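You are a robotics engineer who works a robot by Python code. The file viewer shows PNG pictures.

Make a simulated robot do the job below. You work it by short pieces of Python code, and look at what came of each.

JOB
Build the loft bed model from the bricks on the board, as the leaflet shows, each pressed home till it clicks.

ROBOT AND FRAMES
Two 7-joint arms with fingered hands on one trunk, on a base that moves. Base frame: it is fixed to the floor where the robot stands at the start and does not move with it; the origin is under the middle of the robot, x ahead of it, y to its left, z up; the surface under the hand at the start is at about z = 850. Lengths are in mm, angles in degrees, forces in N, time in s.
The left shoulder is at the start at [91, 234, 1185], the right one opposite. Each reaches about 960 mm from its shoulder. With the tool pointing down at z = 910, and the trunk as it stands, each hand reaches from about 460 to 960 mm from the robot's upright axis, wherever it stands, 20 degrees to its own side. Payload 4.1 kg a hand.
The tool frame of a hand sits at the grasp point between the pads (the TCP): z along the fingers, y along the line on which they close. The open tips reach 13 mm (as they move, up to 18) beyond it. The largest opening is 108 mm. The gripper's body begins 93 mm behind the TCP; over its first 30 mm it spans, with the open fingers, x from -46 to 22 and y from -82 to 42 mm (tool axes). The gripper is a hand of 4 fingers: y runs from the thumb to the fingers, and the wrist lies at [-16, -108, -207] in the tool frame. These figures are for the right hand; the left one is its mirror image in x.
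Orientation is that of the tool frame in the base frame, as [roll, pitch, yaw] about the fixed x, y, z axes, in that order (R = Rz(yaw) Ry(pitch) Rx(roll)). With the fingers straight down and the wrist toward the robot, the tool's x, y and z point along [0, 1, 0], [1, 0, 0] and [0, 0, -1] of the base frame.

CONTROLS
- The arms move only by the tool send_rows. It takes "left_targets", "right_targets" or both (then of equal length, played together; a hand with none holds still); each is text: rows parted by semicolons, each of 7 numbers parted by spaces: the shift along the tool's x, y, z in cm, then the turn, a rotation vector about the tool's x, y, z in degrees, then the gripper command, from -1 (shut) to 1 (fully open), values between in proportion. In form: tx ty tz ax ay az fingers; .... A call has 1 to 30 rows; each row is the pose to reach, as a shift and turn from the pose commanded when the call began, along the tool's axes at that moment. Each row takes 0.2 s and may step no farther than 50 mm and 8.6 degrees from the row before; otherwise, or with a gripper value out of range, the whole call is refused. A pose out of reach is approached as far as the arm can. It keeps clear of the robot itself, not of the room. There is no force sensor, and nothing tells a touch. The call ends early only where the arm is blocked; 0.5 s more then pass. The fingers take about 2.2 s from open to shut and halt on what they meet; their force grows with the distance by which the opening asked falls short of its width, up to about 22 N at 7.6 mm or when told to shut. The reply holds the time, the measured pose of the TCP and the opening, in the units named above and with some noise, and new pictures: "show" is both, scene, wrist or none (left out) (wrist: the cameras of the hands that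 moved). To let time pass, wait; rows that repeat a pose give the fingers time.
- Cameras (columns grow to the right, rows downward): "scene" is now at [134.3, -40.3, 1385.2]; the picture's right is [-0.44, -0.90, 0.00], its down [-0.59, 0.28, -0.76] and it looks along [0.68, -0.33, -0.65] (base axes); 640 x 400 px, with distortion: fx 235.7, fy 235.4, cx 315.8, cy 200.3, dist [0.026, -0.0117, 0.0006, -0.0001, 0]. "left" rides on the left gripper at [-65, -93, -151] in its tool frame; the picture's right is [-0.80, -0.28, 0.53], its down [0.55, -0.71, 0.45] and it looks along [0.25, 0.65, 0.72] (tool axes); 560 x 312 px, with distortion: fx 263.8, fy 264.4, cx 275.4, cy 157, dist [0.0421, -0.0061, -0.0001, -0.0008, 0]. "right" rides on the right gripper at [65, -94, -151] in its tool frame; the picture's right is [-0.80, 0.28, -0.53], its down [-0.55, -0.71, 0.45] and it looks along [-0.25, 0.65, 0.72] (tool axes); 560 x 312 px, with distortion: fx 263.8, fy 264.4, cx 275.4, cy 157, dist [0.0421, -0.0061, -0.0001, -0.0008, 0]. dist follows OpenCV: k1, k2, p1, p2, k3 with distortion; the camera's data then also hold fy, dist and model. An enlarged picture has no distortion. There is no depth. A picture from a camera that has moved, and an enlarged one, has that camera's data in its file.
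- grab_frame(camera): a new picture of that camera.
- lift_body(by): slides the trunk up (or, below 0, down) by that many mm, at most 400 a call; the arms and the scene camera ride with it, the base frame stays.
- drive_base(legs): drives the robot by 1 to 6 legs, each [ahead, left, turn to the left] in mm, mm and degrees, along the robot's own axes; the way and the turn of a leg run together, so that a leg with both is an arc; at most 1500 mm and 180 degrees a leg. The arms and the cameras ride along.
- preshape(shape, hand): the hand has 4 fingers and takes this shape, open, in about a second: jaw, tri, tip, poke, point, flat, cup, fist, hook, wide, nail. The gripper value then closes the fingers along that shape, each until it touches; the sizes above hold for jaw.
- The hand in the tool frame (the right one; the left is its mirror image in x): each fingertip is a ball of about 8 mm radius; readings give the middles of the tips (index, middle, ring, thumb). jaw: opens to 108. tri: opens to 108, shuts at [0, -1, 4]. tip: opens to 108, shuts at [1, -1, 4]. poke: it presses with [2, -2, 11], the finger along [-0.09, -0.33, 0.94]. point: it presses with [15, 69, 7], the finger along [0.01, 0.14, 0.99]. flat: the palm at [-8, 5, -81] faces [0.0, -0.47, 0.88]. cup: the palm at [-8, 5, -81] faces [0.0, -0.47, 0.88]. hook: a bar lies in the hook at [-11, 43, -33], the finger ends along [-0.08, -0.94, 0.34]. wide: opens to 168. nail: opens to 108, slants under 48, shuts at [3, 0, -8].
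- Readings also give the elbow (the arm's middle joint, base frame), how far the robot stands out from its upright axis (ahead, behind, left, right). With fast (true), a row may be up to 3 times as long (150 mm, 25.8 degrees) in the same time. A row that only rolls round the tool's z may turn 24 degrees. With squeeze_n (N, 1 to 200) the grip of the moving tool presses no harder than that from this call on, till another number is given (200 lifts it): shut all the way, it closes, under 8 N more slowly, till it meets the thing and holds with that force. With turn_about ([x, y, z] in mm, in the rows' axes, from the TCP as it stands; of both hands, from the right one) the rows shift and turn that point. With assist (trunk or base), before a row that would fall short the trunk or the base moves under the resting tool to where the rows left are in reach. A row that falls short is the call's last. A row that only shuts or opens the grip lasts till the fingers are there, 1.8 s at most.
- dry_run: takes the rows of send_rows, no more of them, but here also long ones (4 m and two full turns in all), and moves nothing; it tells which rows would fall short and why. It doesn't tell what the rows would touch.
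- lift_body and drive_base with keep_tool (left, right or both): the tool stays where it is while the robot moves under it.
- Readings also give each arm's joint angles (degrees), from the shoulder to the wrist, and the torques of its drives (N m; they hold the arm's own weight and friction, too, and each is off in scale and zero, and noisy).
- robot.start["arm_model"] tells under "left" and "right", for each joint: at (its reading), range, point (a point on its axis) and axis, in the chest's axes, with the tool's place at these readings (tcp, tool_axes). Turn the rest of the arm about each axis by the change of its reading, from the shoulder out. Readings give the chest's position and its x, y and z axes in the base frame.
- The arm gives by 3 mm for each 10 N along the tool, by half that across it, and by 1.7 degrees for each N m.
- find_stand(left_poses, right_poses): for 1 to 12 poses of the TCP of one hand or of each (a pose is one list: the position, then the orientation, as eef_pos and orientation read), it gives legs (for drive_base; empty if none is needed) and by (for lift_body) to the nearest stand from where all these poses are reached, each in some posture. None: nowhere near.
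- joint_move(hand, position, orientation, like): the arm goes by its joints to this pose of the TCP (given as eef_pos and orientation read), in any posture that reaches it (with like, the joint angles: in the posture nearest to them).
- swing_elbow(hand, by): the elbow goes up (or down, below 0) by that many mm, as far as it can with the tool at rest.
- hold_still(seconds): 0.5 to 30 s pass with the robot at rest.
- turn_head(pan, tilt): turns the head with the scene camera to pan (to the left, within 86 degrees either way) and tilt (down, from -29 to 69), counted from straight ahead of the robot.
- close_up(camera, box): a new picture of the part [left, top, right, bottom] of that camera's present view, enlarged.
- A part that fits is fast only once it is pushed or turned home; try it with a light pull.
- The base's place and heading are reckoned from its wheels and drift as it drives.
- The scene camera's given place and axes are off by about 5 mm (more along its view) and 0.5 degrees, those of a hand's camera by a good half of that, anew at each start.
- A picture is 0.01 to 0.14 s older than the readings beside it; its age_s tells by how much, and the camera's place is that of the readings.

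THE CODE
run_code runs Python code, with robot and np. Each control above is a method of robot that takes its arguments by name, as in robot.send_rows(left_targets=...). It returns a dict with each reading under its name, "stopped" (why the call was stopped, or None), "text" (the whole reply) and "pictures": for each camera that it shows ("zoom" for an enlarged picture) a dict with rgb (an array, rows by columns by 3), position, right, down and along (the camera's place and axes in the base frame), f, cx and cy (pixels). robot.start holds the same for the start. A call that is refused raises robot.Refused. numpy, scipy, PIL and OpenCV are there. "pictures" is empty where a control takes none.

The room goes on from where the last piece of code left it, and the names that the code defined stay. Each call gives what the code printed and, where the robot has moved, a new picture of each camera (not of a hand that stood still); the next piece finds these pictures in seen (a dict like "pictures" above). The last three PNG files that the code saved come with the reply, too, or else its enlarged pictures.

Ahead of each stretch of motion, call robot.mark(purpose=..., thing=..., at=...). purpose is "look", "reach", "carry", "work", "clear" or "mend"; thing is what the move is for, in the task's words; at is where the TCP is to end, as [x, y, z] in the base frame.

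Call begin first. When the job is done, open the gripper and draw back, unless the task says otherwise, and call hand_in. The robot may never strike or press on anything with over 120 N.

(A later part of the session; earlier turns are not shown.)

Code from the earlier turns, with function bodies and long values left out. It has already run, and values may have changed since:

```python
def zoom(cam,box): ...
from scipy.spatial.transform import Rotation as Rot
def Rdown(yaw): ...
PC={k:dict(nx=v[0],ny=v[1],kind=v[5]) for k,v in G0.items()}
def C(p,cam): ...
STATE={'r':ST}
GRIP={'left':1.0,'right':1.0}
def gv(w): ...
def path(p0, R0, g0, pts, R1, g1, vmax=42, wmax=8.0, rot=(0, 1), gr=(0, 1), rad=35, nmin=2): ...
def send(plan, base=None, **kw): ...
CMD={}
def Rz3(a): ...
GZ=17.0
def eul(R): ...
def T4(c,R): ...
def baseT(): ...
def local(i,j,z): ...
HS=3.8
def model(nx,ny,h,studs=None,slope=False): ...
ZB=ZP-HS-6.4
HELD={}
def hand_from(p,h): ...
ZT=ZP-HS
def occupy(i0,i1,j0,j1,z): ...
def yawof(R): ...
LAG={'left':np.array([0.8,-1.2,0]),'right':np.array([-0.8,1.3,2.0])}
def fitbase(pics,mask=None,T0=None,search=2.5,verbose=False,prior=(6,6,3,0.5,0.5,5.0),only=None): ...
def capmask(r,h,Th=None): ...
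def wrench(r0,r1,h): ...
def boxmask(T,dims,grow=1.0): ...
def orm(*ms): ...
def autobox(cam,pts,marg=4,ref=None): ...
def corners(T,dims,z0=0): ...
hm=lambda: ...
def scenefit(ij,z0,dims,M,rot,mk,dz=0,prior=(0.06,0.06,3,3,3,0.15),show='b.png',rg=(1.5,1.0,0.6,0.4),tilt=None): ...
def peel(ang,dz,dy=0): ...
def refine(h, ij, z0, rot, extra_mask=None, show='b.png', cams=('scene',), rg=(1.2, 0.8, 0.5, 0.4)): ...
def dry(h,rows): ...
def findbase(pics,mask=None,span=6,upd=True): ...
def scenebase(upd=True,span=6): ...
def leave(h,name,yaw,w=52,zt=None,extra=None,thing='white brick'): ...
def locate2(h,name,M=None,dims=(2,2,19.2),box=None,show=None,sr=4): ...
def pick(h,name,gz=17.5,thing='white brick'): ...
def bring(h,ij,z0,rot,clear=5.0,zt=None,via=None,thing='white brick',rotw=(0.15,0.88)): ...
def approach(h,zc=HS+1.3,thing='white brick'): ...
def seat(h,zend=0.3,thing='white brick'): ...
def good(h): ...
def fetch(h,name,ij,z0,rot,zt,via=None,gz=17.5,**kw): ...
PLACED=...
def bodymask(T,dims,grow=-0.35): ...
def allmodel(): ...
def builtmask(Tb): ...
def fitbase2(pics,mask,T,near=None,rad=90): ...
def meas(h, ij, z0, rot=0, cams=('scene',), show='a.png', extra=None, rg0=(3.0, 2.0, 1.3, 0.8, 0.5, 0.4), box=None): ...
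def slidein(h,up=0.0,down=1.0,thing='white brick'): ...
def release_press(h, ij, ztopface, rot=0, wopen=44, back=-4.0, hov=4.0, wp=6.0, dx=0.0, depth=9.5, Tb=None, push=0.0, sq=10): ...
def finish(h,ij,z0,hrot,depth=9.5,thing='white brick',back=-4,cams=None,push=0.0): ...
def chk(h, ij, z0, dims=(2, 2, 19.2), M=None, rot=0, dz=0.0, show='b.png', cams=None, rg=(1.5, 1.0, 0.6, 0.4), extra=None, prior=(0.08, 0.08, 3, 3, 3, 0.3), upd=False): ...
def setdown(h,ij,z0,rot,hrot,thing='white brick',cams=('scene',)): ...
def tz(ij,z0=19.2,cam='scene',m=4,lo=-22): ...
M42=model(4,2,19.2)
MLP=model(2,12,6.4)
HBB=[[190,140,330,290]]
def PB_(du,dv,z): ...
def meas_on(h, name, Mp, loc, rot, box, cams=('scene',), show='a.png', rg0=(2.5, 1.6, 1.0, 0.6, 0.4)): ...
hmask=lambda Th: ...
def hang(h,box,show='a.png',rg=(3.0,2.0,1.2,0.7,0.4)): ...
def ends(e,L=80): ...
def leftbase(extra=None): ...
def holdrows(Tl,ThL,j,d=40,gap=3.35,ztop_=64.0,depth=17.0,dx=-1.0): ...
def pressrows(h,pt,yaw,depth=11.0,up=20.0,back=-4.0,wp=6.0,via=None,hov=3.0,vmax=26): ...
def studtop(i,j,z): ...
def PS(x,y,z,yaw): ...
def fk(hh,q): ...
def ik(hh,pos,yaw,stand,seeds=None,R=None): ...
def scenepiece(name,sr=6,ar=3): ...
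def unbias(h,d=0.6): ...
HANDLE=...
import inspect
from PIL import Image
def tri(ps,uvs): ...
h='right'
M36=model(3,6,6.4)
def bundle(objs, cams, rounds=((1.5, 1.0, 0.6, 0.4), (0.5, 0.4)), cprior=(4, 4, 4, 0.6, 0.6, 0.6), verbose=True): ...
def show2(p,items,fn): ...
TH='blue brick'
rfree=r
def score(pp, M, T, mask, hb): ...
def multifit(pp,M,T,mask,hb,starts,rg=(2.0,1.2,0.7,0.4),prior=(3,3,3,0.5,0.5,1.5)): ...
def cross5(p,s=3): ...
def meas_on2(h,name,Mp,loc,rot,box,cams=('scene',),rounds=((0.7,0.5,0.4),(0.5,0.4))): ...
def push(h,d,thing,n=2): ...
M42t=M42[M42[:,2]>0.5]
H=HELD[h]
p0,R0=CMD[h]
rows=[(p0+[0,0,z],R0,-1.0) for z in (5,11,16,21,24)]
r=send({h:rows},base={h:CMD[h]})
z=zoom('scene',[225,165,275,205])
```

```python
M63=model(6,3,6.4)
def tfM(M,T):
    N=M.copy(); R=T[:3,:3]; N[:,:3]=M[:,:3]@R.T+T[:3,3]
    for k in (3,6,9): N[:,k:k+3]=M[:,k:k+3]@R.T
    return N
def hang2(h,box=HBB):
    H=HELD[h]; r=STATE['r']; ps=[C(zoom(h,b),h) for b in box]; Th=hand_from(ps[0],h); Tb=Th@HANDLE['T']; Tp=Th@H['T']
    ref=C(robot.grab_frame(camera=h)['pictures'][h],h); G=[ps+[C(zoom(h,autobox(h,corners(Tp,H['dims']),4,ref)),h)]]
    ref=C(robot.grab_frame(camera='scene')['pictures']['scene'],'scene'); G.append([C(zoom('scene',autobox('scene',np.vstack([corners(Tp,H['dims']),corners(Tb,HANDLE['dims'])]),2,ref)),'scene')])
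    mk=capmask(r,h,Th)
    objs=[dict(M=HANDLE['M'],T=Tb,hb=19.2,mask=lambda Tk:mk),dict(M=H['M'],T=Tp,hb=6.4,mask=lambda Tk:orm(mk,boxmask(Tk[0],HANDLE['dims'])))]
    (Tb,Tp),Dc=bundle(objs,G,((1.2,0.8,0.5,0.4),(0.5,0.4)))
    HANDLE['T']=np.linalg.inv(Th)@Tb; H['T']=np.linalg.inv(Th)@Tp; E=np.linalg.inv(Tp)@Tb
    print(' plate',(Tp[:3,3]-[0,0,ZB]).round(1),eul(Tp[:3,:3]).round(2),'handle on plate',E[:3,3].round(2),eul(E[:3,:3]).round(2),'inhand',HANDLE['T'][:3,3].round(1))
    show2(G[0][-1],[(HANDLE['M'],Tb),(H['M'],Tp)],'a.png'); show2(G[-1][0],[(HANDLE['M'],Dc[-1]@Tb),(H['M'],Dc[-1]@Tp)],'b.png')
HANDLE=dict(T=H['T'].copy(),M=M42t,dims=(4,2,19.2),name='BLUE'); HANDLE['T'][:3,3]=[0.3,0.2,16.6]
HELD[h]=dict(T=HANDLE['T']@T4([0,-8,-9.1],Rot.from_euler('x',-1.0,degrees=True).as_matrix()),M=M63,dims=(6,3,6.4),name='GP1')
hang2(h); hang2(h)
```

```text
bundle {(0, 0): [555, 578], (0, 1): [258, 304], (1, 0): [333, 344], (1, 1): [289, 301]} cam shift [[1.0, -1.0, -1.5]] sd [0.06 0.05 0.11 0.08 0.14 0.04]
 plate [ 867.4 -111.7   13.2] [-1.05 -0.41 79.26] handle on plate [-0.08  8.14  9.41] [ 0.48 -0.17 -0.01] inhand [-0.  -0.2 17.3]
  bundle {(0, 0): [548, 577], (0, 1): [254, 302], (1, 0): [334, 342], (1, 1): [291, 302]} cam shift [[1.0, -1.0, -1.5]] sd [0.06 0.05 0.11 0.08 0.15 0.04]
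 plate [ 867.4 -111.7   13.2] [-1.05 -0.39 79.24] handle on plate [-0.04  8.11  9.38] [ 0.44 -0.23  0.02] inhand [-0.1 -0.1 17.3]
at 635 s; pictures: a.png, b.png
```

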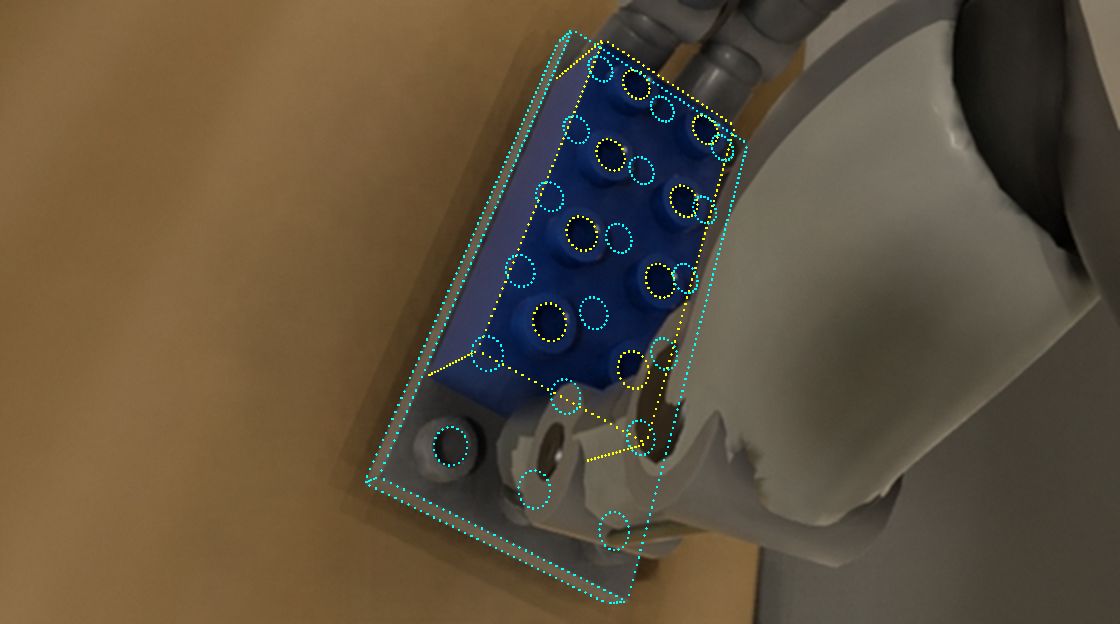

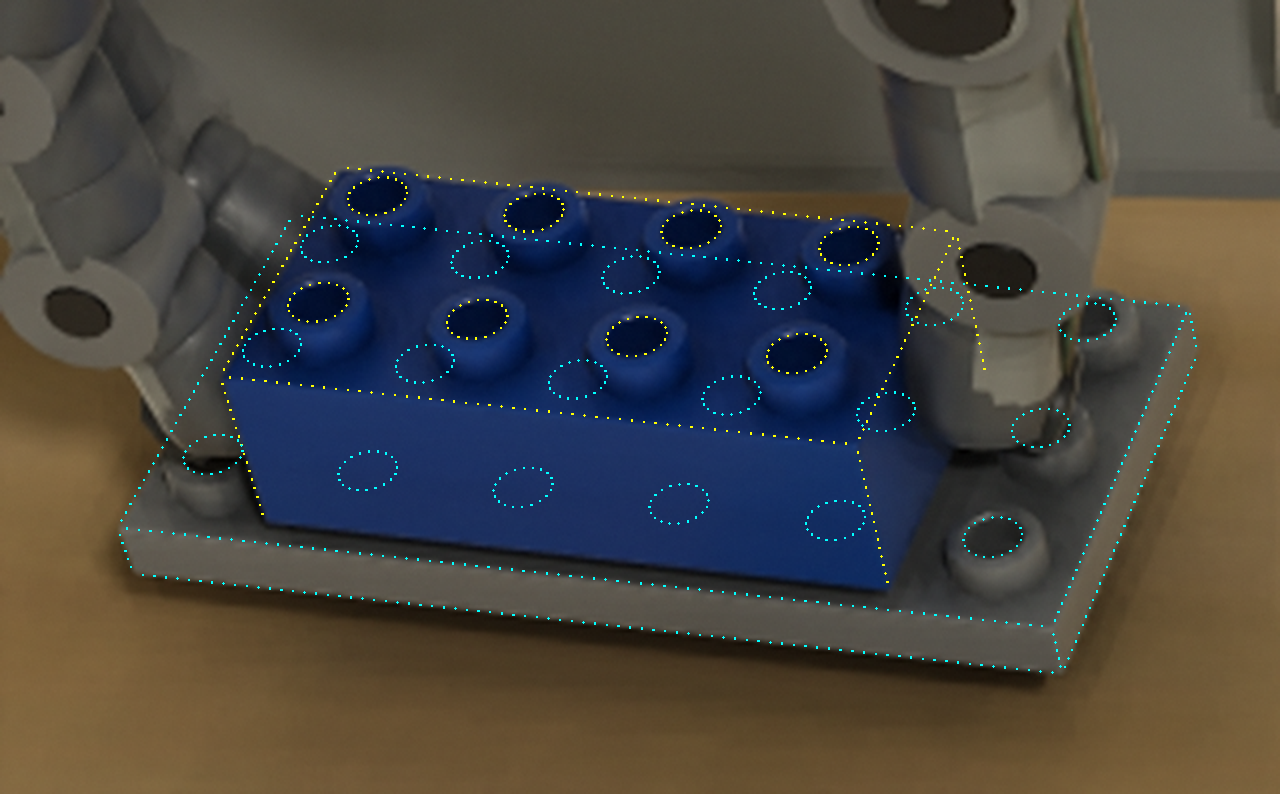

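```python
ij=(4,3.5); z0=64.0; rot=0; TH='grey plate'
H=HELD[h]; Td=baseT()@T4(local(*ij,z0+HS+4.5),Rz3(rot)); Tc=Td@np.linalg.inv(H['T']); p1,R1=Tc[:3,3]-LAG[h],Tc[:3,:3]; print(p1,yawof(R1))
p0,R0=CMD[h]
rows=path(p0,R0,-1.0,[p0+[-4,-12,22],np.array([800,-330,980.]),np.r_[p1[:2],978],p1],R1,-1.0,vmax=30,wmax=6,rad=30,rot=(0.08,0.85)); dry(h,rows)
print([r_[0].round(0).tolist() for r_ in rows])
st=(163,-296,-0.3,0); print(ik(h,p1,yawof(R1),st))
```

```text
[ 769.59 -491.8   964.48] -1.7516875607983595
21 every row is in reach
right fingertips at the last pose, as now bent (base frame): [[803.0, -484.0, 962.0], [802.0, -503.0, 962.0], [761.0, -519.0, 1037.0], [729.0, -495.0, 963.0]]
[[860.0, -112.0, 901.0], [859.0, -115.0, 908.0], [856.0, -122.0, 916.0], [853.0, -136.0, 924.0], [847.0, -155.0, 930.0], [841.0, -178.0, 936.0], [834.0, -204.0, 944.0], [827.0, -230.0, 951.0], [820.0, -256.0, 959.0], [813.0, -283.0, 966.0], [806.0, -309.0, 974.0], [799.0, -336.0, 979.0], [794.0, -364.0, 980.0], [788.0, -391.0, 979.0], [783.0, -419.0, 979.0], [779.0, -443.0, 979.0], [775.0, -463.0, 978.0], [772.0, -479.0, 977.0], [770.0, -490.0, 974.0], [770.0, -492.0, 967.0], [770.0, -492.0, 964.0]]
(np.float64(0.013684089753952598), np.float64(15.491023756280072), array([ 56.6 ,  59.55, -55.59, 128.51,  44.7 , -87.79,  77.39]))
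at 635 s; pictures: scene
```

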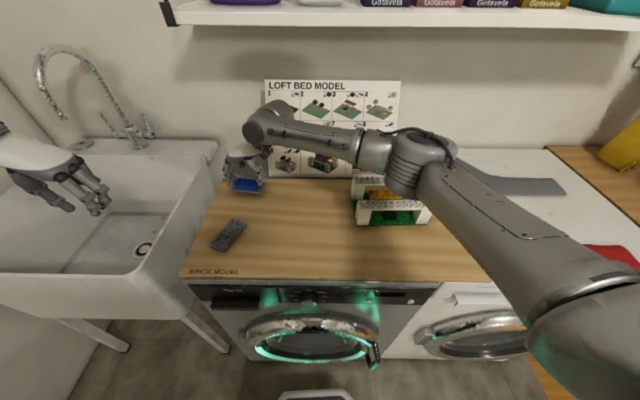

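```python
robot.mark(purpose='carry',thing=TH,at=(p1+LAG[h]).tolist()); r=send({h:rows},base={h:CMD[h]}); rfree=r
MLt=MLP[MLP[:,2]>0.5]
def tfrow(j): return tfM(MLt,T4(local(5.5,j,57.6),np.eye(3)))
MTOP=np.vstack([tfrow(0.5),tfrow(6.5)]); TOPX=[]   # TOPX: further pieces on the model (ij,z0,dims)
def meas2(h,ij,z0,rot=0,box=HBB,rounds=((1.0,0.7,0.5,0.4),(0.5,0.4)),Mm=None):
    H=HELD[h]; r=STATE['r']; B=baseT(); Mm=MTOP if Mm is None else Mm; ps=[C(zoom(h,b),h) for b in box]; Th=hand_from(ps[0],h); Tb=Th@HANDLE['T']; Tp=Th@H['T']
    ref=C(robot.grab_frame(camera=h)['pictures'][h],h); cn=np.array([(B@np.r_[local(i,j,64),1])[:3] for i in (-0.5,8) for j in (-0.5,7.5)]); bx=autobox(h,cn,2,ref); hh=bx[3]-bx[1]
    G=[ps+[C(zoom(h,b),h) for b in ([bx[0],bx[1],bx[2],bx[1]+hh*11//20],[bx[0],bx[1]+hh*9//20,bx[2],bx[3]])]]
    ref=C(robot.grab_frame(camera='scene')['pictures']['scene'],'scene')
    G.append([C(zoom('scene',autobox('scene',np.vstack([corners(Tp,H['dims']),corners(Tb,HANDLE['dims'])]),6,ref)),'scene'),C(zoom('scene',autobox('scene',corners(B@T4([0,0,57.6],np.eye(3)),(8,12,10)),2,ref)),'scene')])
    mk=capmask(r,h,Th)
    def mm(Tk):
        m=orm(mk,orm(boxmask(Tk[2],HANDLE['dims']),boxmask(Tk[0],H['dims'])))
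        for q in TOPX: m=orm(m,q(Tk[1]))
        return m
    Tm=fitbase(G[0],orm(mk,boxmask(Tp,H['dims'])),search=4.5)
    if Tm is None: Tm,_=multifit(G[0],Mm,B,mm([Tp,B,Tb]),90,cross5(ps[0]))
    objs=[dict(M=H['M'],T=Tp,hb=6.4,mask=lambda Tk:orm(mk,boxmask(Tk[2],HANDLE['dims']))),dict(M=Mm,T=Tm,hb=90,mask=mm,prior=(3,3,3,0.5,0.5,2)),dict(M=HANDLE['M'],T=Tb,hb=19.2,mask=lambda Tk:mk)]
    (Tj,Tm,Tb),Dc=bundle(objs,G,rounds,init=1)
    Tn=np.linalg.inv(Th)@Tb; slip=Tn[:3,3]-HANDLE['T'][:3,3]; HANDLE['T']=Tn; H['T']=np.linalg.inv(Th)@Tj; Eh=np.linalg.inv(Tj)@Tb
    Ei=np.linalg.inv(Tm@T4(local(*ij,z0),np.eye(3))); E=Ei@Tj; err=np.r_[E[:3,3],eul(E[:3,:3]@Rz3(-rot))]
    print(' off',err[:3].round(2),'tilt/yaw',err[3:].round(2),'| near end',(E@[-40,0,0,1])[:3].round(2)+[40,0,0],'far end',(E@[40,0,0,1])[:3].round(2)-[40,0,0],'\n  handle on plate',Eh[:3,3].round(2),eul(Eh[:3,:3]).round(1),'slip',slip.round(2),'inhand',Tn[:3,3].round(1),'base',(Tm[:3,3]-B[:3,3]).round(1),round(eul(Tm[:3,:3])[2]-PC['BASE']['a'],2),'lag',(Th[:3,3]-CMD[h][0]).round(1))
    show2(G[0][0],[(H['M'],Tj),(Mm,Tm),(HANDLE['M'],Tb)],'a.png'); show2(G[-1][0],[(H['M'],Dc[-1]@Tj),(Mm,Dc[-1]@Tm),(HANDLE['M'],Dc[-1]@Tb)],'b.png')
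    H.update(Tp=Tj,Td=Tm@T4(local(*ij,z0),Rz3(rot)),err=err,Tb=Tm,ps=ps,Th=Th,slip=slip,G=G,Dc=Dc); return err
e=meas2(h,ij,z0,box=[[170,130,330,312]])
```

```text
right t 640.1 pos [766.6, -491.4, 966.0] ori [179.8, -0.3, 88.1] w 53.7 stopped None
  bundle {(0, 0): [358, 378], (0, 1): [526, 545], (1, 0): [1011, 1063], (1, 1): [1836, 1948], (2, 0): [641, 698], (2, 1): [422, 450]} cam shift [[0.1, -0.6, 1.0]] sd [0.04 0.05 0.05 0.06 0.05 0.02]
 off [-0.9  -0.85  8.02] tilt/yaw [-0.8   0.27 -0.24] | near end [-0.9  -0.68  8.2 ] far end [-0.9  -1.02  7.83] 
  handle on plate [-0.12  8.09  9.38] [ 1.  -0.4  0.1] slip [ 0.06 -0.18 -0.31] inhand [-0.  -0.3 17. ] base [-0.4  1.  -0.7] 0.03 lag [-2.1  0.5  1.1]
at 640 s; pictures: scene, right, a.png, b.png
```

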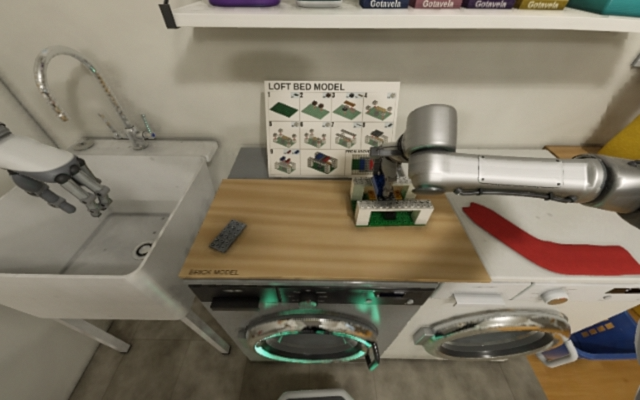

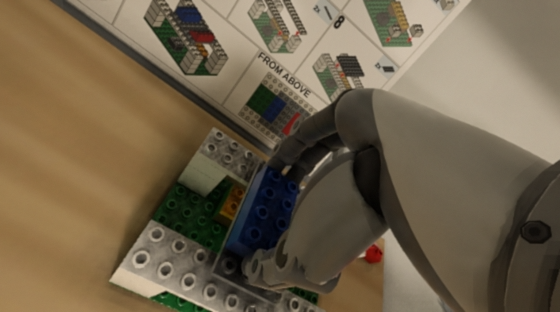

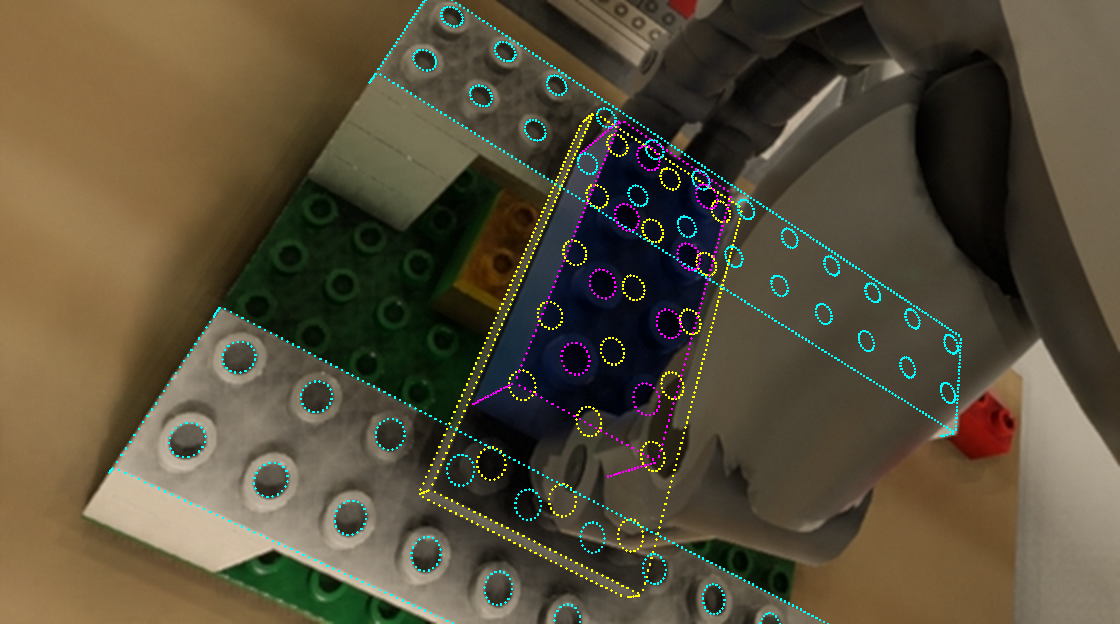

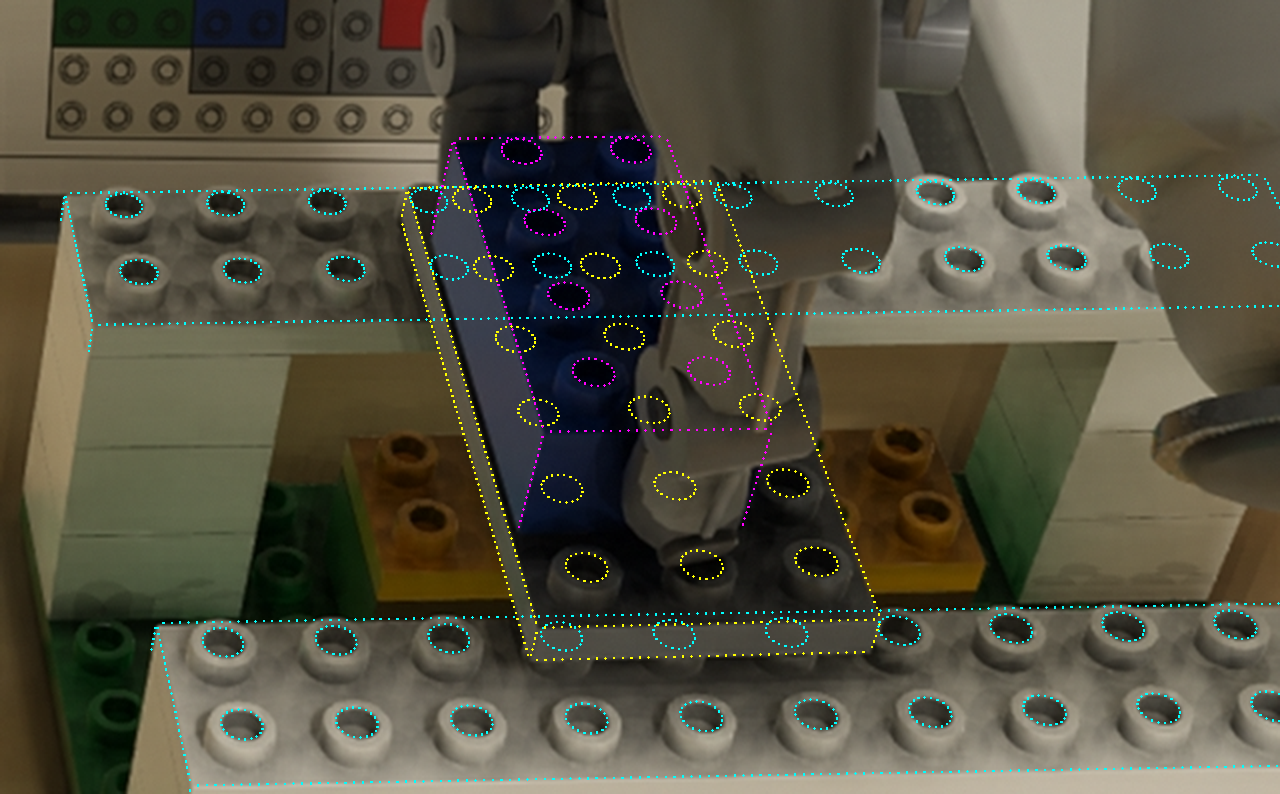

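```python
GB=[[170,130,330,312]]
r=approach(h,HS+1.2,TH); rfree=r
e=meas2(h,ij,z0,box=GB)
```

```text
right t 640.8 pos [768.4, -491.8, 961.5] ori [179.4, -0.7, 88.6] w 53.7 stopped None
  bundle {(0, 0): [366, 381], (0, 1): [502, 545], (1, 0): [1038, 1077], (1, 1): [1816, 1923], (2, 0): [655, 714], (2, 1): [457, 498]} cam shift [[-1.1, -0.3, 0.7]] sd [0.04 0.05 0.05 0.07 0.05 0.02]
 off [ 0.49 -1.16  4.58] tilt/yaw [-0.44 -0.1   0.22] | near end [ 0.49 -1.31  4.51] far end [ 0.49 -1.    4.65] 
  handle on plate [-0.    8.07  9.32] [ 1.1 -0.4  0.1] slip [-0.08  0.19  0.28] inhand [-0.1 -0.1 17.3] base [ 1.   0.7 -0.2] 0.16 lag [-0.5 -0.7  1.2]
at 641 s; pictures: scene, right, a.png, b.png
```

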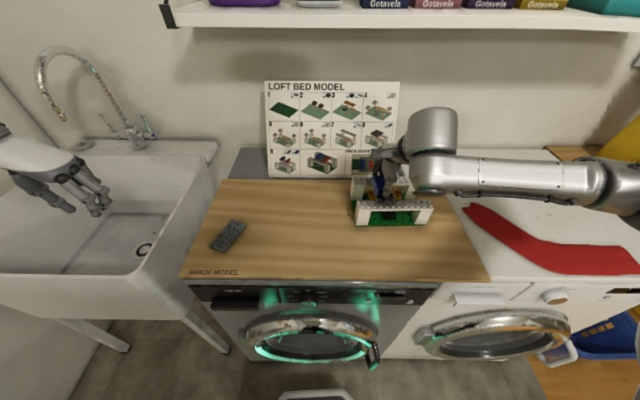

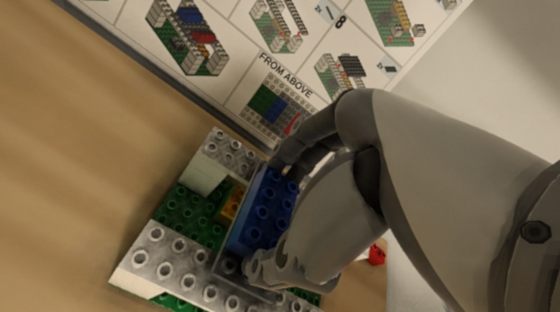

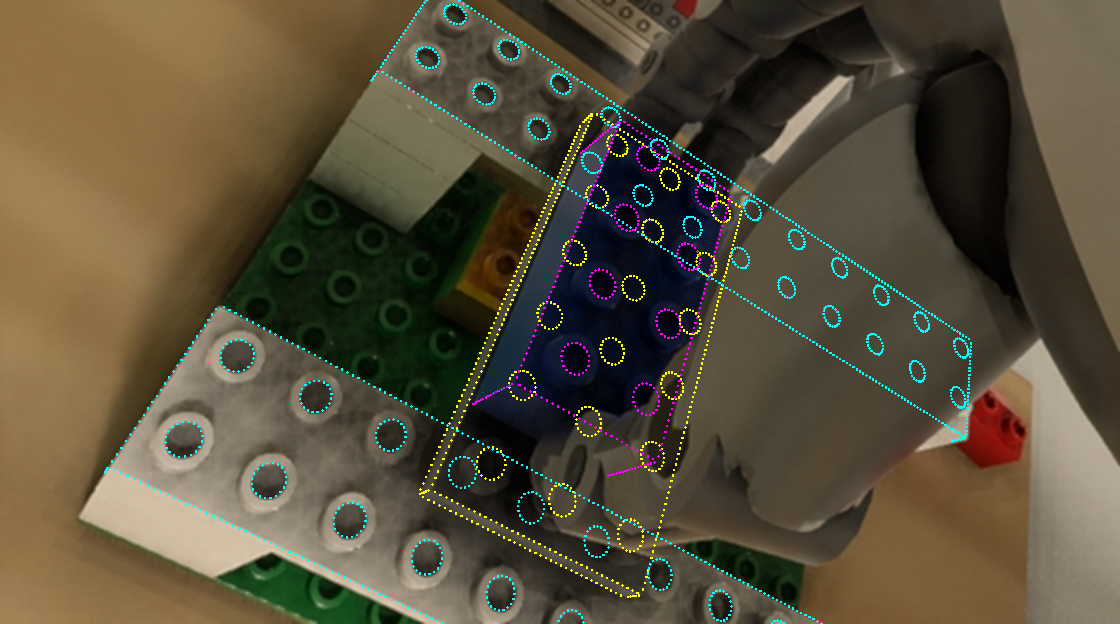

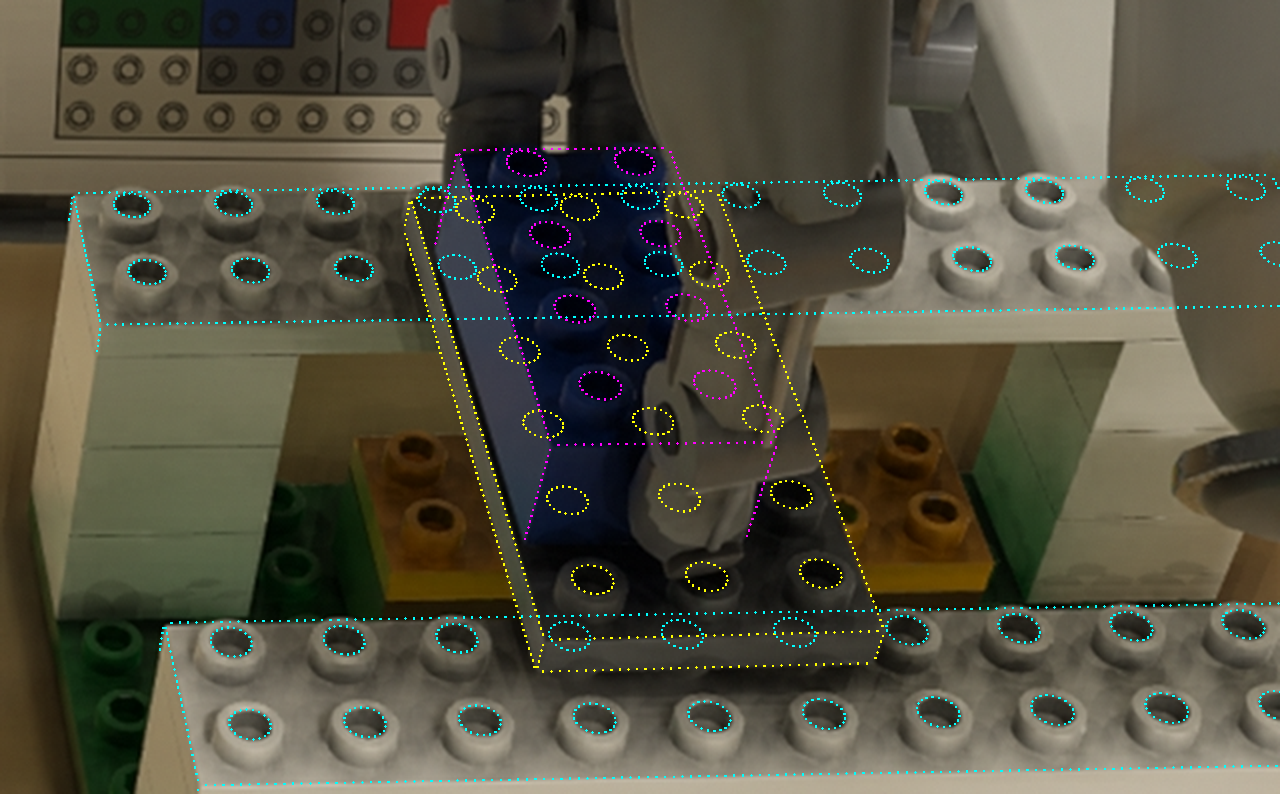

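```python
r=seat(h,1.5,TH)
e=meas2(h,ij,z0,box=GB); print(wrench(rfree,r,h)[0].round(1))
```

```text
right t 642.1 pos [767.3, -489.7, 960.7] ori [179.6, -1.3, 88.4] w 53.7 stopped None
  bundle {(0, 0): [362, 388], (0, 1): [500, 529], (1, 0): [1028, 1062], (1, 1): [1803, 1939], (2, 0): [651, 699], (2, 1): [441, 473]} cam shift [[1.5, 0.5, 1.4]] sd [0.04 0.05 0.05 0.07 0.05 0.02]
 off [-0.1  -0.06  3.28] tilt/yaw [-0.47  0.06 -0.08] | near end [-0.1  -0.01  3.32] far end [-0.1  -0.11  3.24] 
  handle on plate [-0.03  8.06  9.38] [ 1.1 -0.4  0.1] slip [-0.13  0.01 -0.19] inhand [-0.2 -0.1 17.1] base [-1.5  0.1 -1.2] 0.09 lag [-3.1 -1.3  1.8]
[-0.6 -0.8  2.3  0.2 -0.3  0. ]
at 642 s; pictures: scene, a.png, b.png
```

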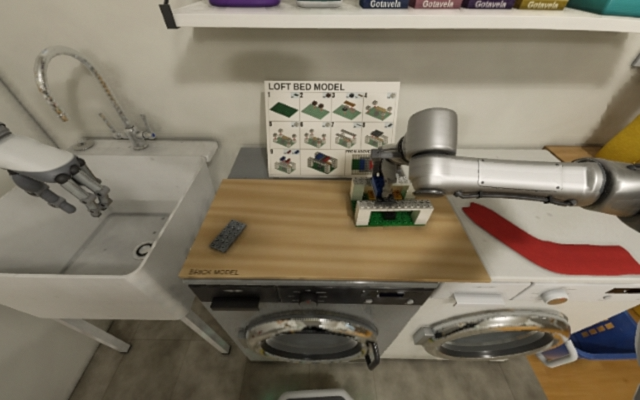

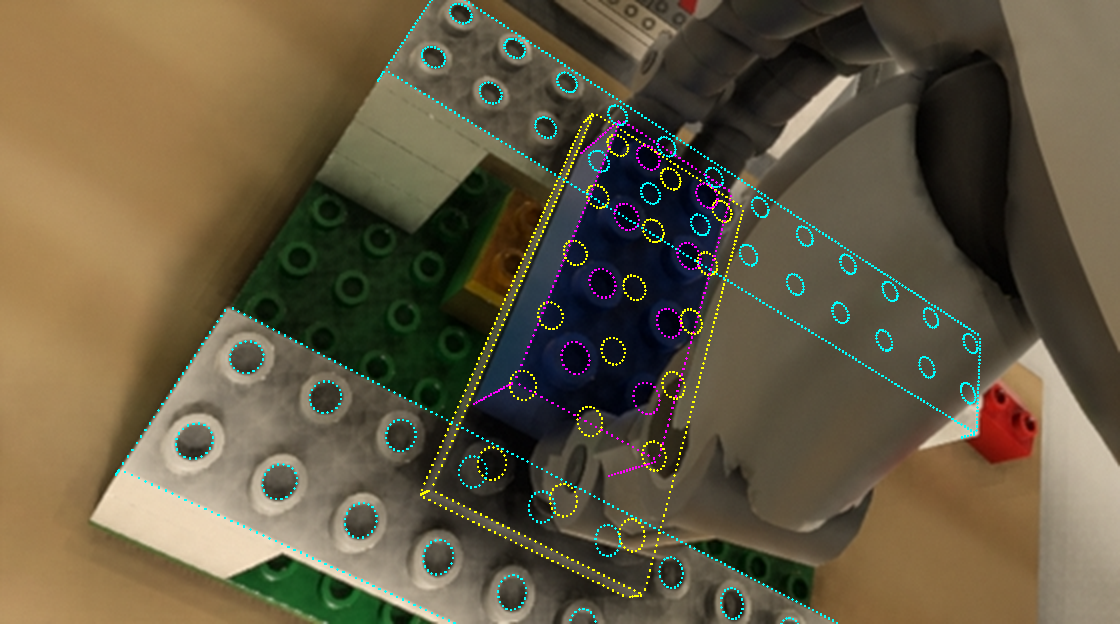

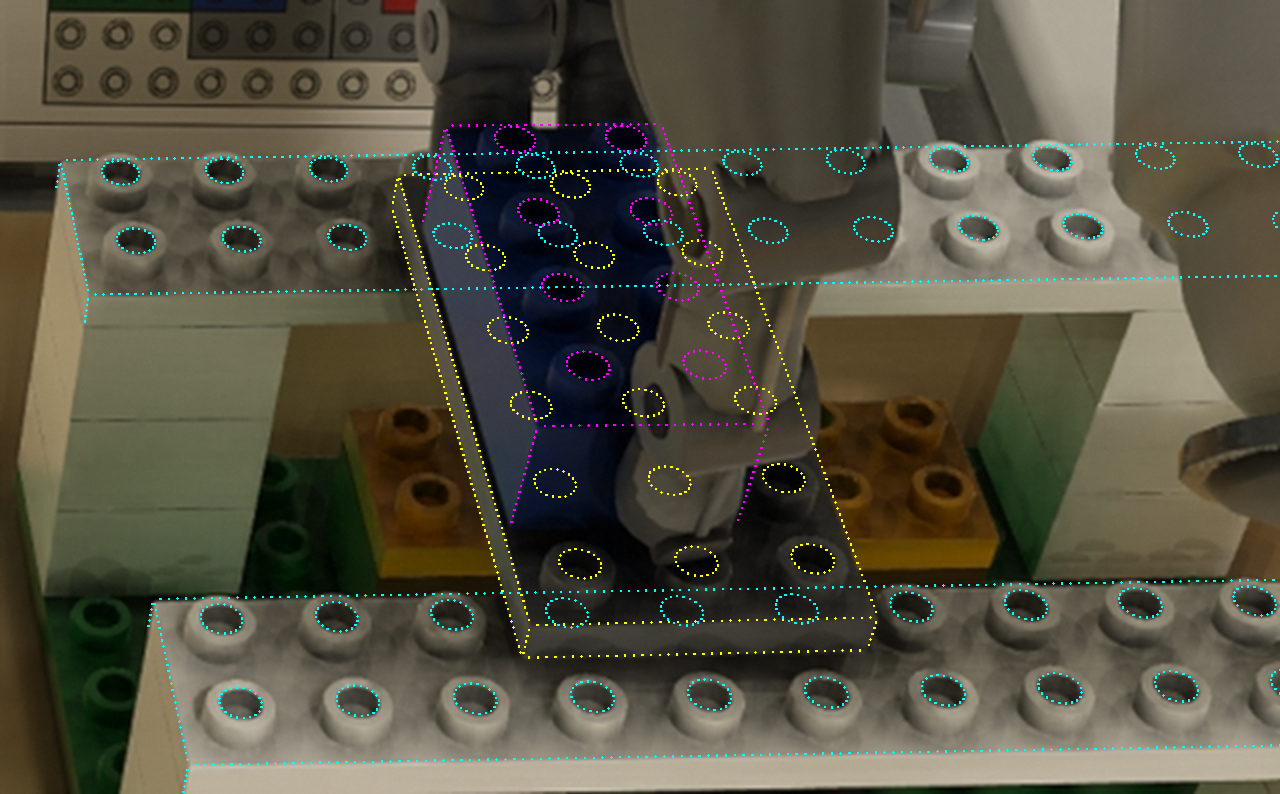

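```python
def endpress(h,Tm,ij,z0,dy,depth=16.0,wopen=69,back=-2.5,lagz=1.2,thing='grey plate'):
    p0,R0=CMD[h]; Rm=Tm[:3,:3]; g=gv(wopen); pa=p0+[0,0,1.2]; pb=pa+Rm@[0,dy,0]+[0,0,-1.5]
    zc=Tm[2,3]+z0+6.4+HS+11.5-lagz; pd=np.r_[(pb+Rm@[back,0,0])[:2],zc-depth]
    rows=[(pa,R0,GRIP[h]),(pa,R0,g),(pb,R0,g)]+path(pb,R0,g,[pd],R0,g,vmax=6)
    robot.mark(purpose='work',thing=thing,at=(pd+LAG[h]).tolist())
    r=send({h:rows},base={h:CMD[h]},squeeze_n=22); print(r[h+'_fingertips'],'lag',(r[h+'_eef_pos']-CMD[h][0]).round(1),wrench(rfree,r,h)[0].round(1)); return r
Tm=HELD[h]['Tb'].copy(); Tm[2,3]=ZT
r=endpress(h,Tm,ij,z0,-6)
e=meas2(h,ij,z0,box=GB) if False else None
z=zoom('scene',[360,165,420,215]); Image.fromarray(z['rgb']).resize((1280,794),Image.LANCZOS).save('b.png')
z=zoom('right',[170,130,330,312]); Image.fromarray(z['rgb']).resize((1120,624),Image.LANCZOS).save('a.png')
```

```text
right t 645.2 pos [767.2, -495.2, 951.6] ori [179.7, -1.4, 88.2] w 70.3 stopped None
[[9.3, 43.5, 3.6], [-9.3, 44.1, 4.3], [-27.0, -7.6, -59.9], [-4.2, -42.1, 2.7]] lag [-0.1  1.  15.3] [ 3.7 -2.4 31.3 -0.   1.1  0. ]
at 645 s; pictures: scene, right, b.png, a.png
```

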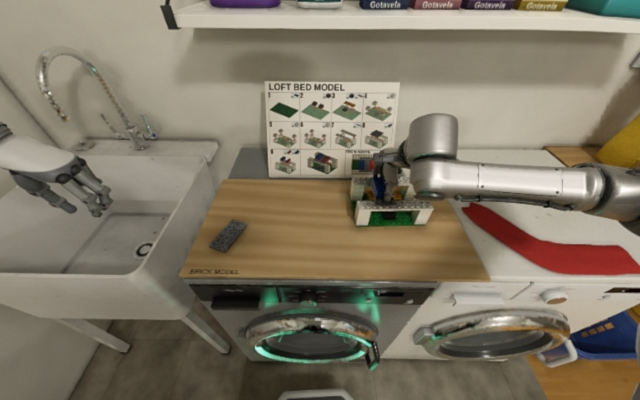

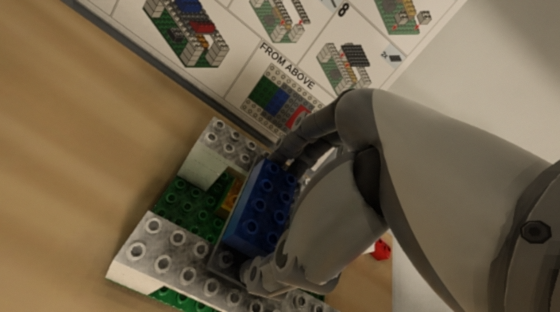

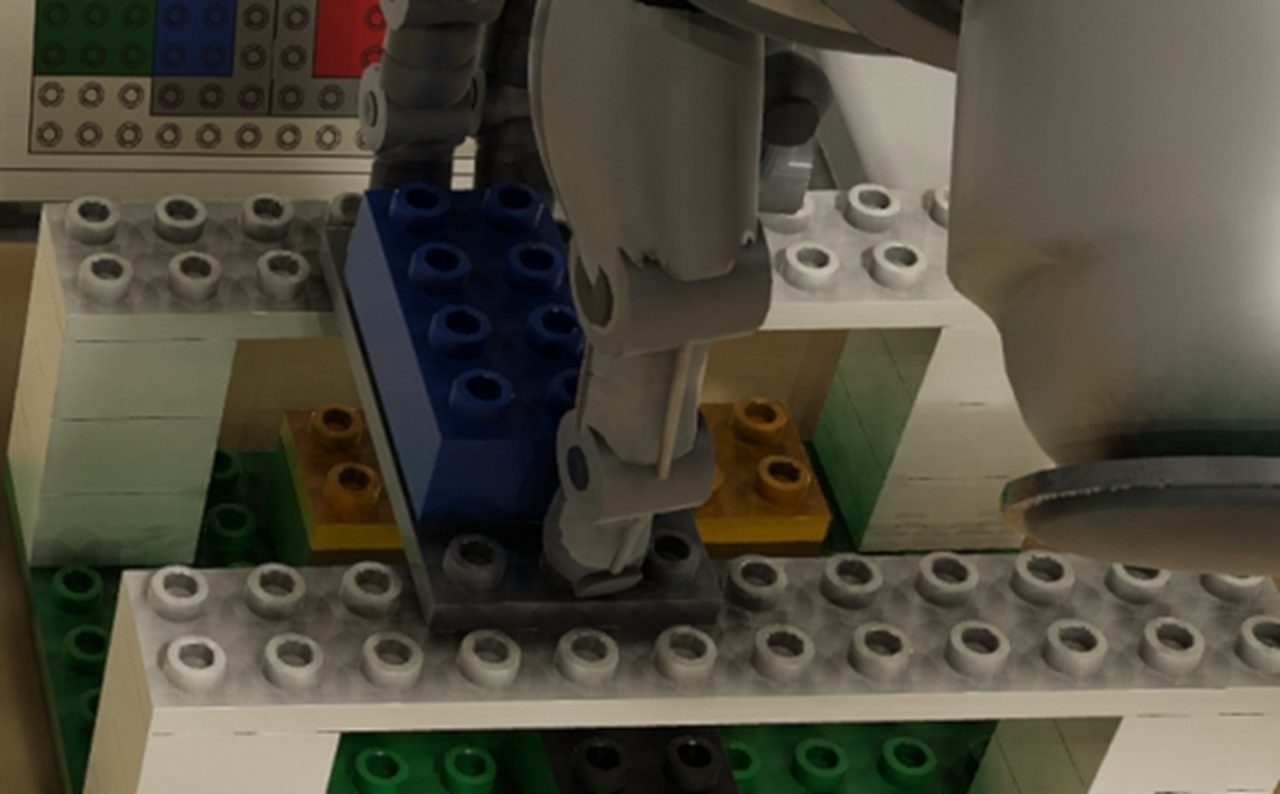

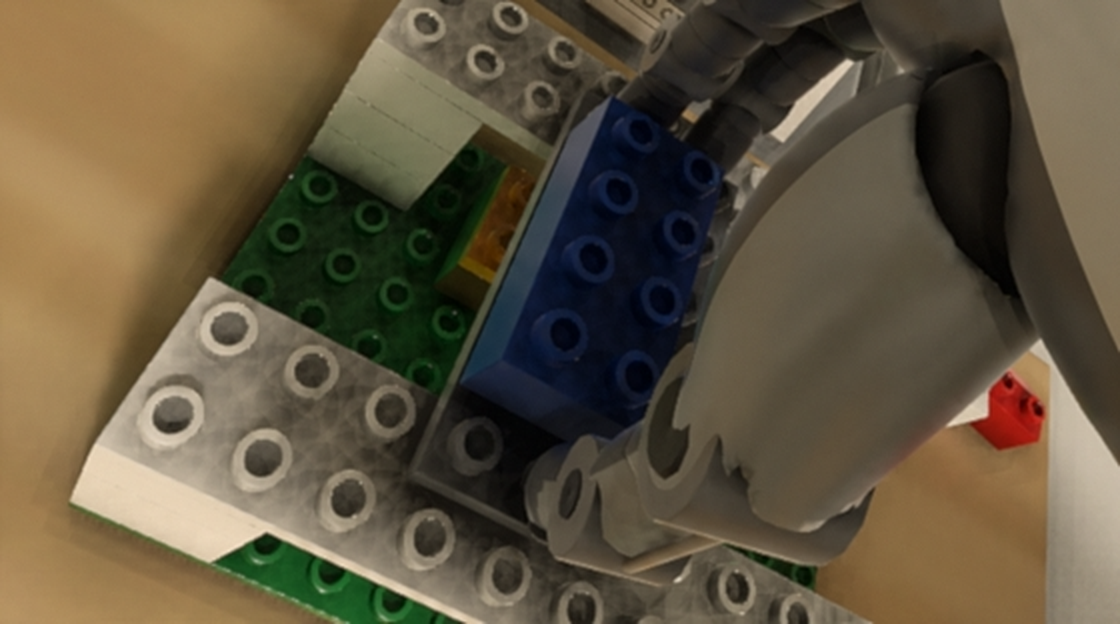

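```python
def seatchk(h,ij,z0,hloc,hz=3.0,box=None,Mm=None,dz=0.0):
    ps=C(zoom(h,GB[0]),h); Th=hand_from(ps,h); mk=capmask(STATE['r'],h,Th); B=baseT()
    Tm,_=multifit([ps],MTOP,B,orm(mk,boxmask(B@T4(local(*ij,z0),np.eye(3)),(6,3,28))),90,cross5(ps),prior=(3,3,1,0.3,0.3,1.5))
    Tp=Tm@T4(local(*ij,z0+dz),np.eye(3)); HELD[h]['T']=np.linalg.inv(Th)@Tp; HANDLE['T']=np.linalg.inv(Th)@Tp@T4([0,hloc,6.4+hz],np.eye(3))
    return meas2(h,ij,z0,box=box or GB,Mm=Mm)
e=seatchk(h,ij,z0,8)
```

```text
bundle {(0, 0): [447, 501], (0, 1): [409, 470], (1, 0): [1041, 1076], (1, 1): [1738, 1881], (2, 0): [782, 827], (2, 1): [552, 609]} cam shift [[0.6, -0.9, -0.4]] sd [0.04 0.04 0.05 0.07 0.05 0.02]
 off [-0.09  0.04  0.02] tilt/yaw [ 0.22 -0.09  0.01] | near end [-0.09  0.04 -0.05] far end [-0.09  0.05  0.08] 
  handle on plate [0.04 8.11 9.15] [ 0.9 -0.2  0.1] slip [ 0.03 -0.12  0.28] inhand [ 5.5  0.5 12. ] base [-1.   1.4  0.5] 0.15 lag [-0.7  0.4 17.2]
at 645 s; pictures: a.png, b.png
```

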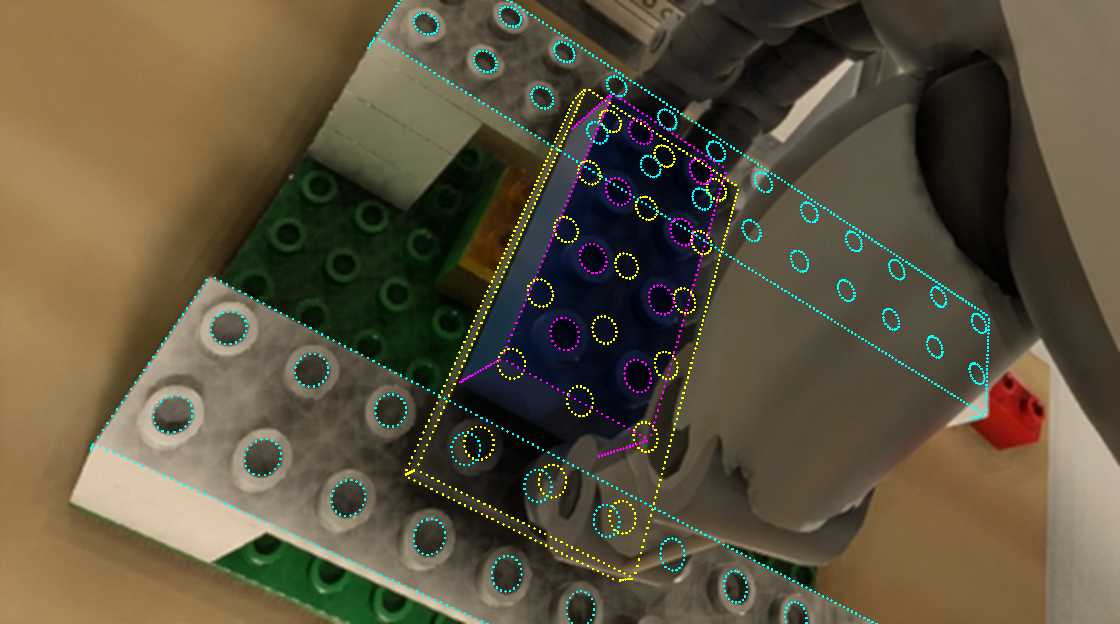

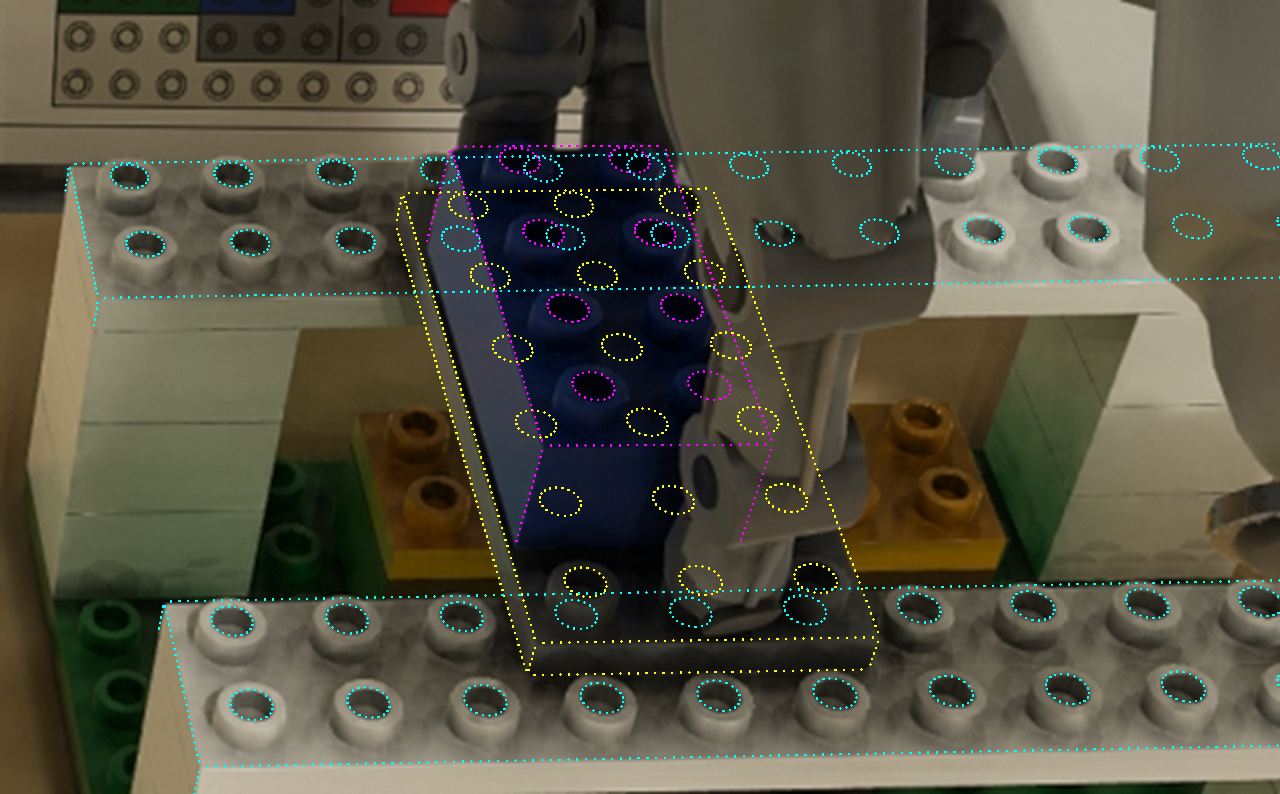

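```python
PLACED.append(((4,3.5),64.0,(6,3,6.4),0)); occupy(3,5,1,6,70.4); HELD.pop(h,None)
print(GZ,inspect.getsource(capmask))
RC=np.array([858.0,-673.0]); aR=-103.7; Rg=Rdown(aR)
pg=np.r_[RC,ZB+14.8]+Rg@[-3,0,0]; ph=pg+[0,0,33]-LAG[h]
p0,R0=CMD[h]
rows=path(p0,R0,GRIP[h],[np.r_[p0[:2]+[1.5,0],992],np.r_[ph[:2],985],ph],Rg,gv(78),rot=(0.2,0.82),gr=(0.2,0.8),rad=25); dry(h,rows)
print([(r_[0].round(0).tolist(),round(yawof(r_[1]))) for r_ in rows])
```

```text
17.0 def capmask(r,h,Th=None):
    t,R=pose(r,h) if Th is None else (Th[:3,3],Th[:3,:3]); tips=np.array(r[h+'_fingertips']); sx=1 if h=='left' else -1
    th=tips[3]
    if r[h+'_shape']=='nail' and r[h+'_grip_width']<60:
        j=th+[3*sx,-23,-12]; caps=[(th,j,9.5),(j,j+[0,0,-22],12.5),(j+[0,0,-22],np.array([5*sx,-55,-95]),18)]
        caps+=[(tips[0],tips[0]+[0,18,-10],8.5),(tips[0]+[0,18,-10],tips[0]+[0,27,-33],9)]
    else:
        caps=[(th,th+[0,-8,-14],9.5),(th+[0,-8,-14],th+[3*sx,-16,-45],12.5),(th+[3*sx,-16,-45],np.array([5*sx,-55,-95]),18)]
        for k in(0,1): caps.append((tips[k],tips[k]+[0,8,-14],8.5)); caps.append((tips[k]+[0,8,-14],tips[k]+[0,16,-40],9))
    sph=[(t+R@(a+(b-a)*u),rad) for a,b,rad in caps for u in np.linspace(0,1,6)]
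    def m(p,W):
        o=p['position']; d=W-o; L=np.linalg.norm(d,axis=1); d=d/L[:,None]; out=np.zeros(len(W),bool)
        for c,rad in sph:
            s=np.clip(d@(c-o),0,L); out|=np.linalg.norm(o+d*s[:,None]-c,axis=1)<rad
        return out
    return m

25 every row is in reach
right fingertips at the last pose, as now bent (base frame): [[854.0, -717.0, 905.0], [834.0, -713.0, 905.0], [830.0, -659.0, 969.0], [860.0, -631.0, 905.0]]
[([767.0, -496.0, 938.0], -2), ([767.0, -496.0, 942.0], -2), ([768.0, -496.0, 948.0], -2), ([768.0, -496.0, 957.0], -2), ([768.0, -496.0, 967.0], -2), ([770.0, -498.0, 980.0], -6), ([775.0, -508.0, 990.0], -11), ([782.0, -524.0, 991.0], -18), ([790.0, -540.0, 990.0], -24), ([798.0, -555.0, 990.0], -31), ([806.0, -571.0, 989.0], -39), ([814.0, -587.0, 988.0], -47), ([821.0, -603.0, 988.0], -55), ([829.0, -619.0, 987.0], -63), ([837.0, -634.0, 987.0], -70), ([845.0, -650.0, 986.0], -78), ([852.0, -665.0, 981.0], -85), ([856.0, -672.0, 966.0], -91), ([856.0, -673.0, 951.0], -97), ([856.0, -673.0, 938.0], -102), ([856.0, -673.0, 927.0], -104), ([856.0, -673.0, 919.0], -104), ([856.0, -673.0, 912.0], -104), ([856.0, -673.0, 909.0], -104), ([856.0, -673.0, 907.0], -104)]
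at 645 s; pictures: scene
```

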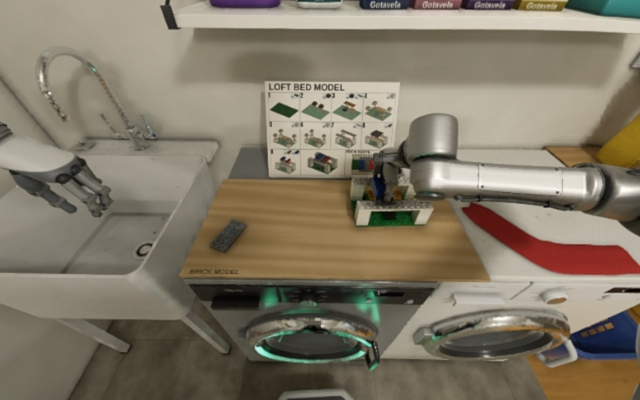

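```python
rows=path(p0,R0,GRIP[h],[np.r_[p0[:2]+[1.5,0],996],np.r_[ph[:2],985],ph],Rg,gv(78),rot=(0.24,0.78),gr=(0.2,0.8),rad=22); dry(h,rows)
robot.mark(purpose='reach',thing='red slope brick',at=(ph+LAG[h]).tolist()); r=send({h:rows},base={h:CMD[h]}); rfree=r
print(r['right_fingertips'],r['right_joint angles'])
```

```text
29 every row is in reach
right fingertips at the last pose, as now bent (base frame): [[854.0, -717.0, 905.0], [834.0, -713.0, 905.0], [830.0, -659.0, 969.0], [860.0, -631.0, 905.0]]
right t 651.3 pos [854.7, -671.9, 907.8] ori [180.0, 0.2, -13.8] w 77.5 stopped None
[[8.7, 46.7, 3.8], [-9.4, 45.5, 4.5], [-27.0, -7.6, -59.9], [-4.9, -47.7, 2.5]] [84.7, 54.1, -94.7, 87.2, 80.6, -101.7, 152.8]
at 651 s; pictures: scene, right
```

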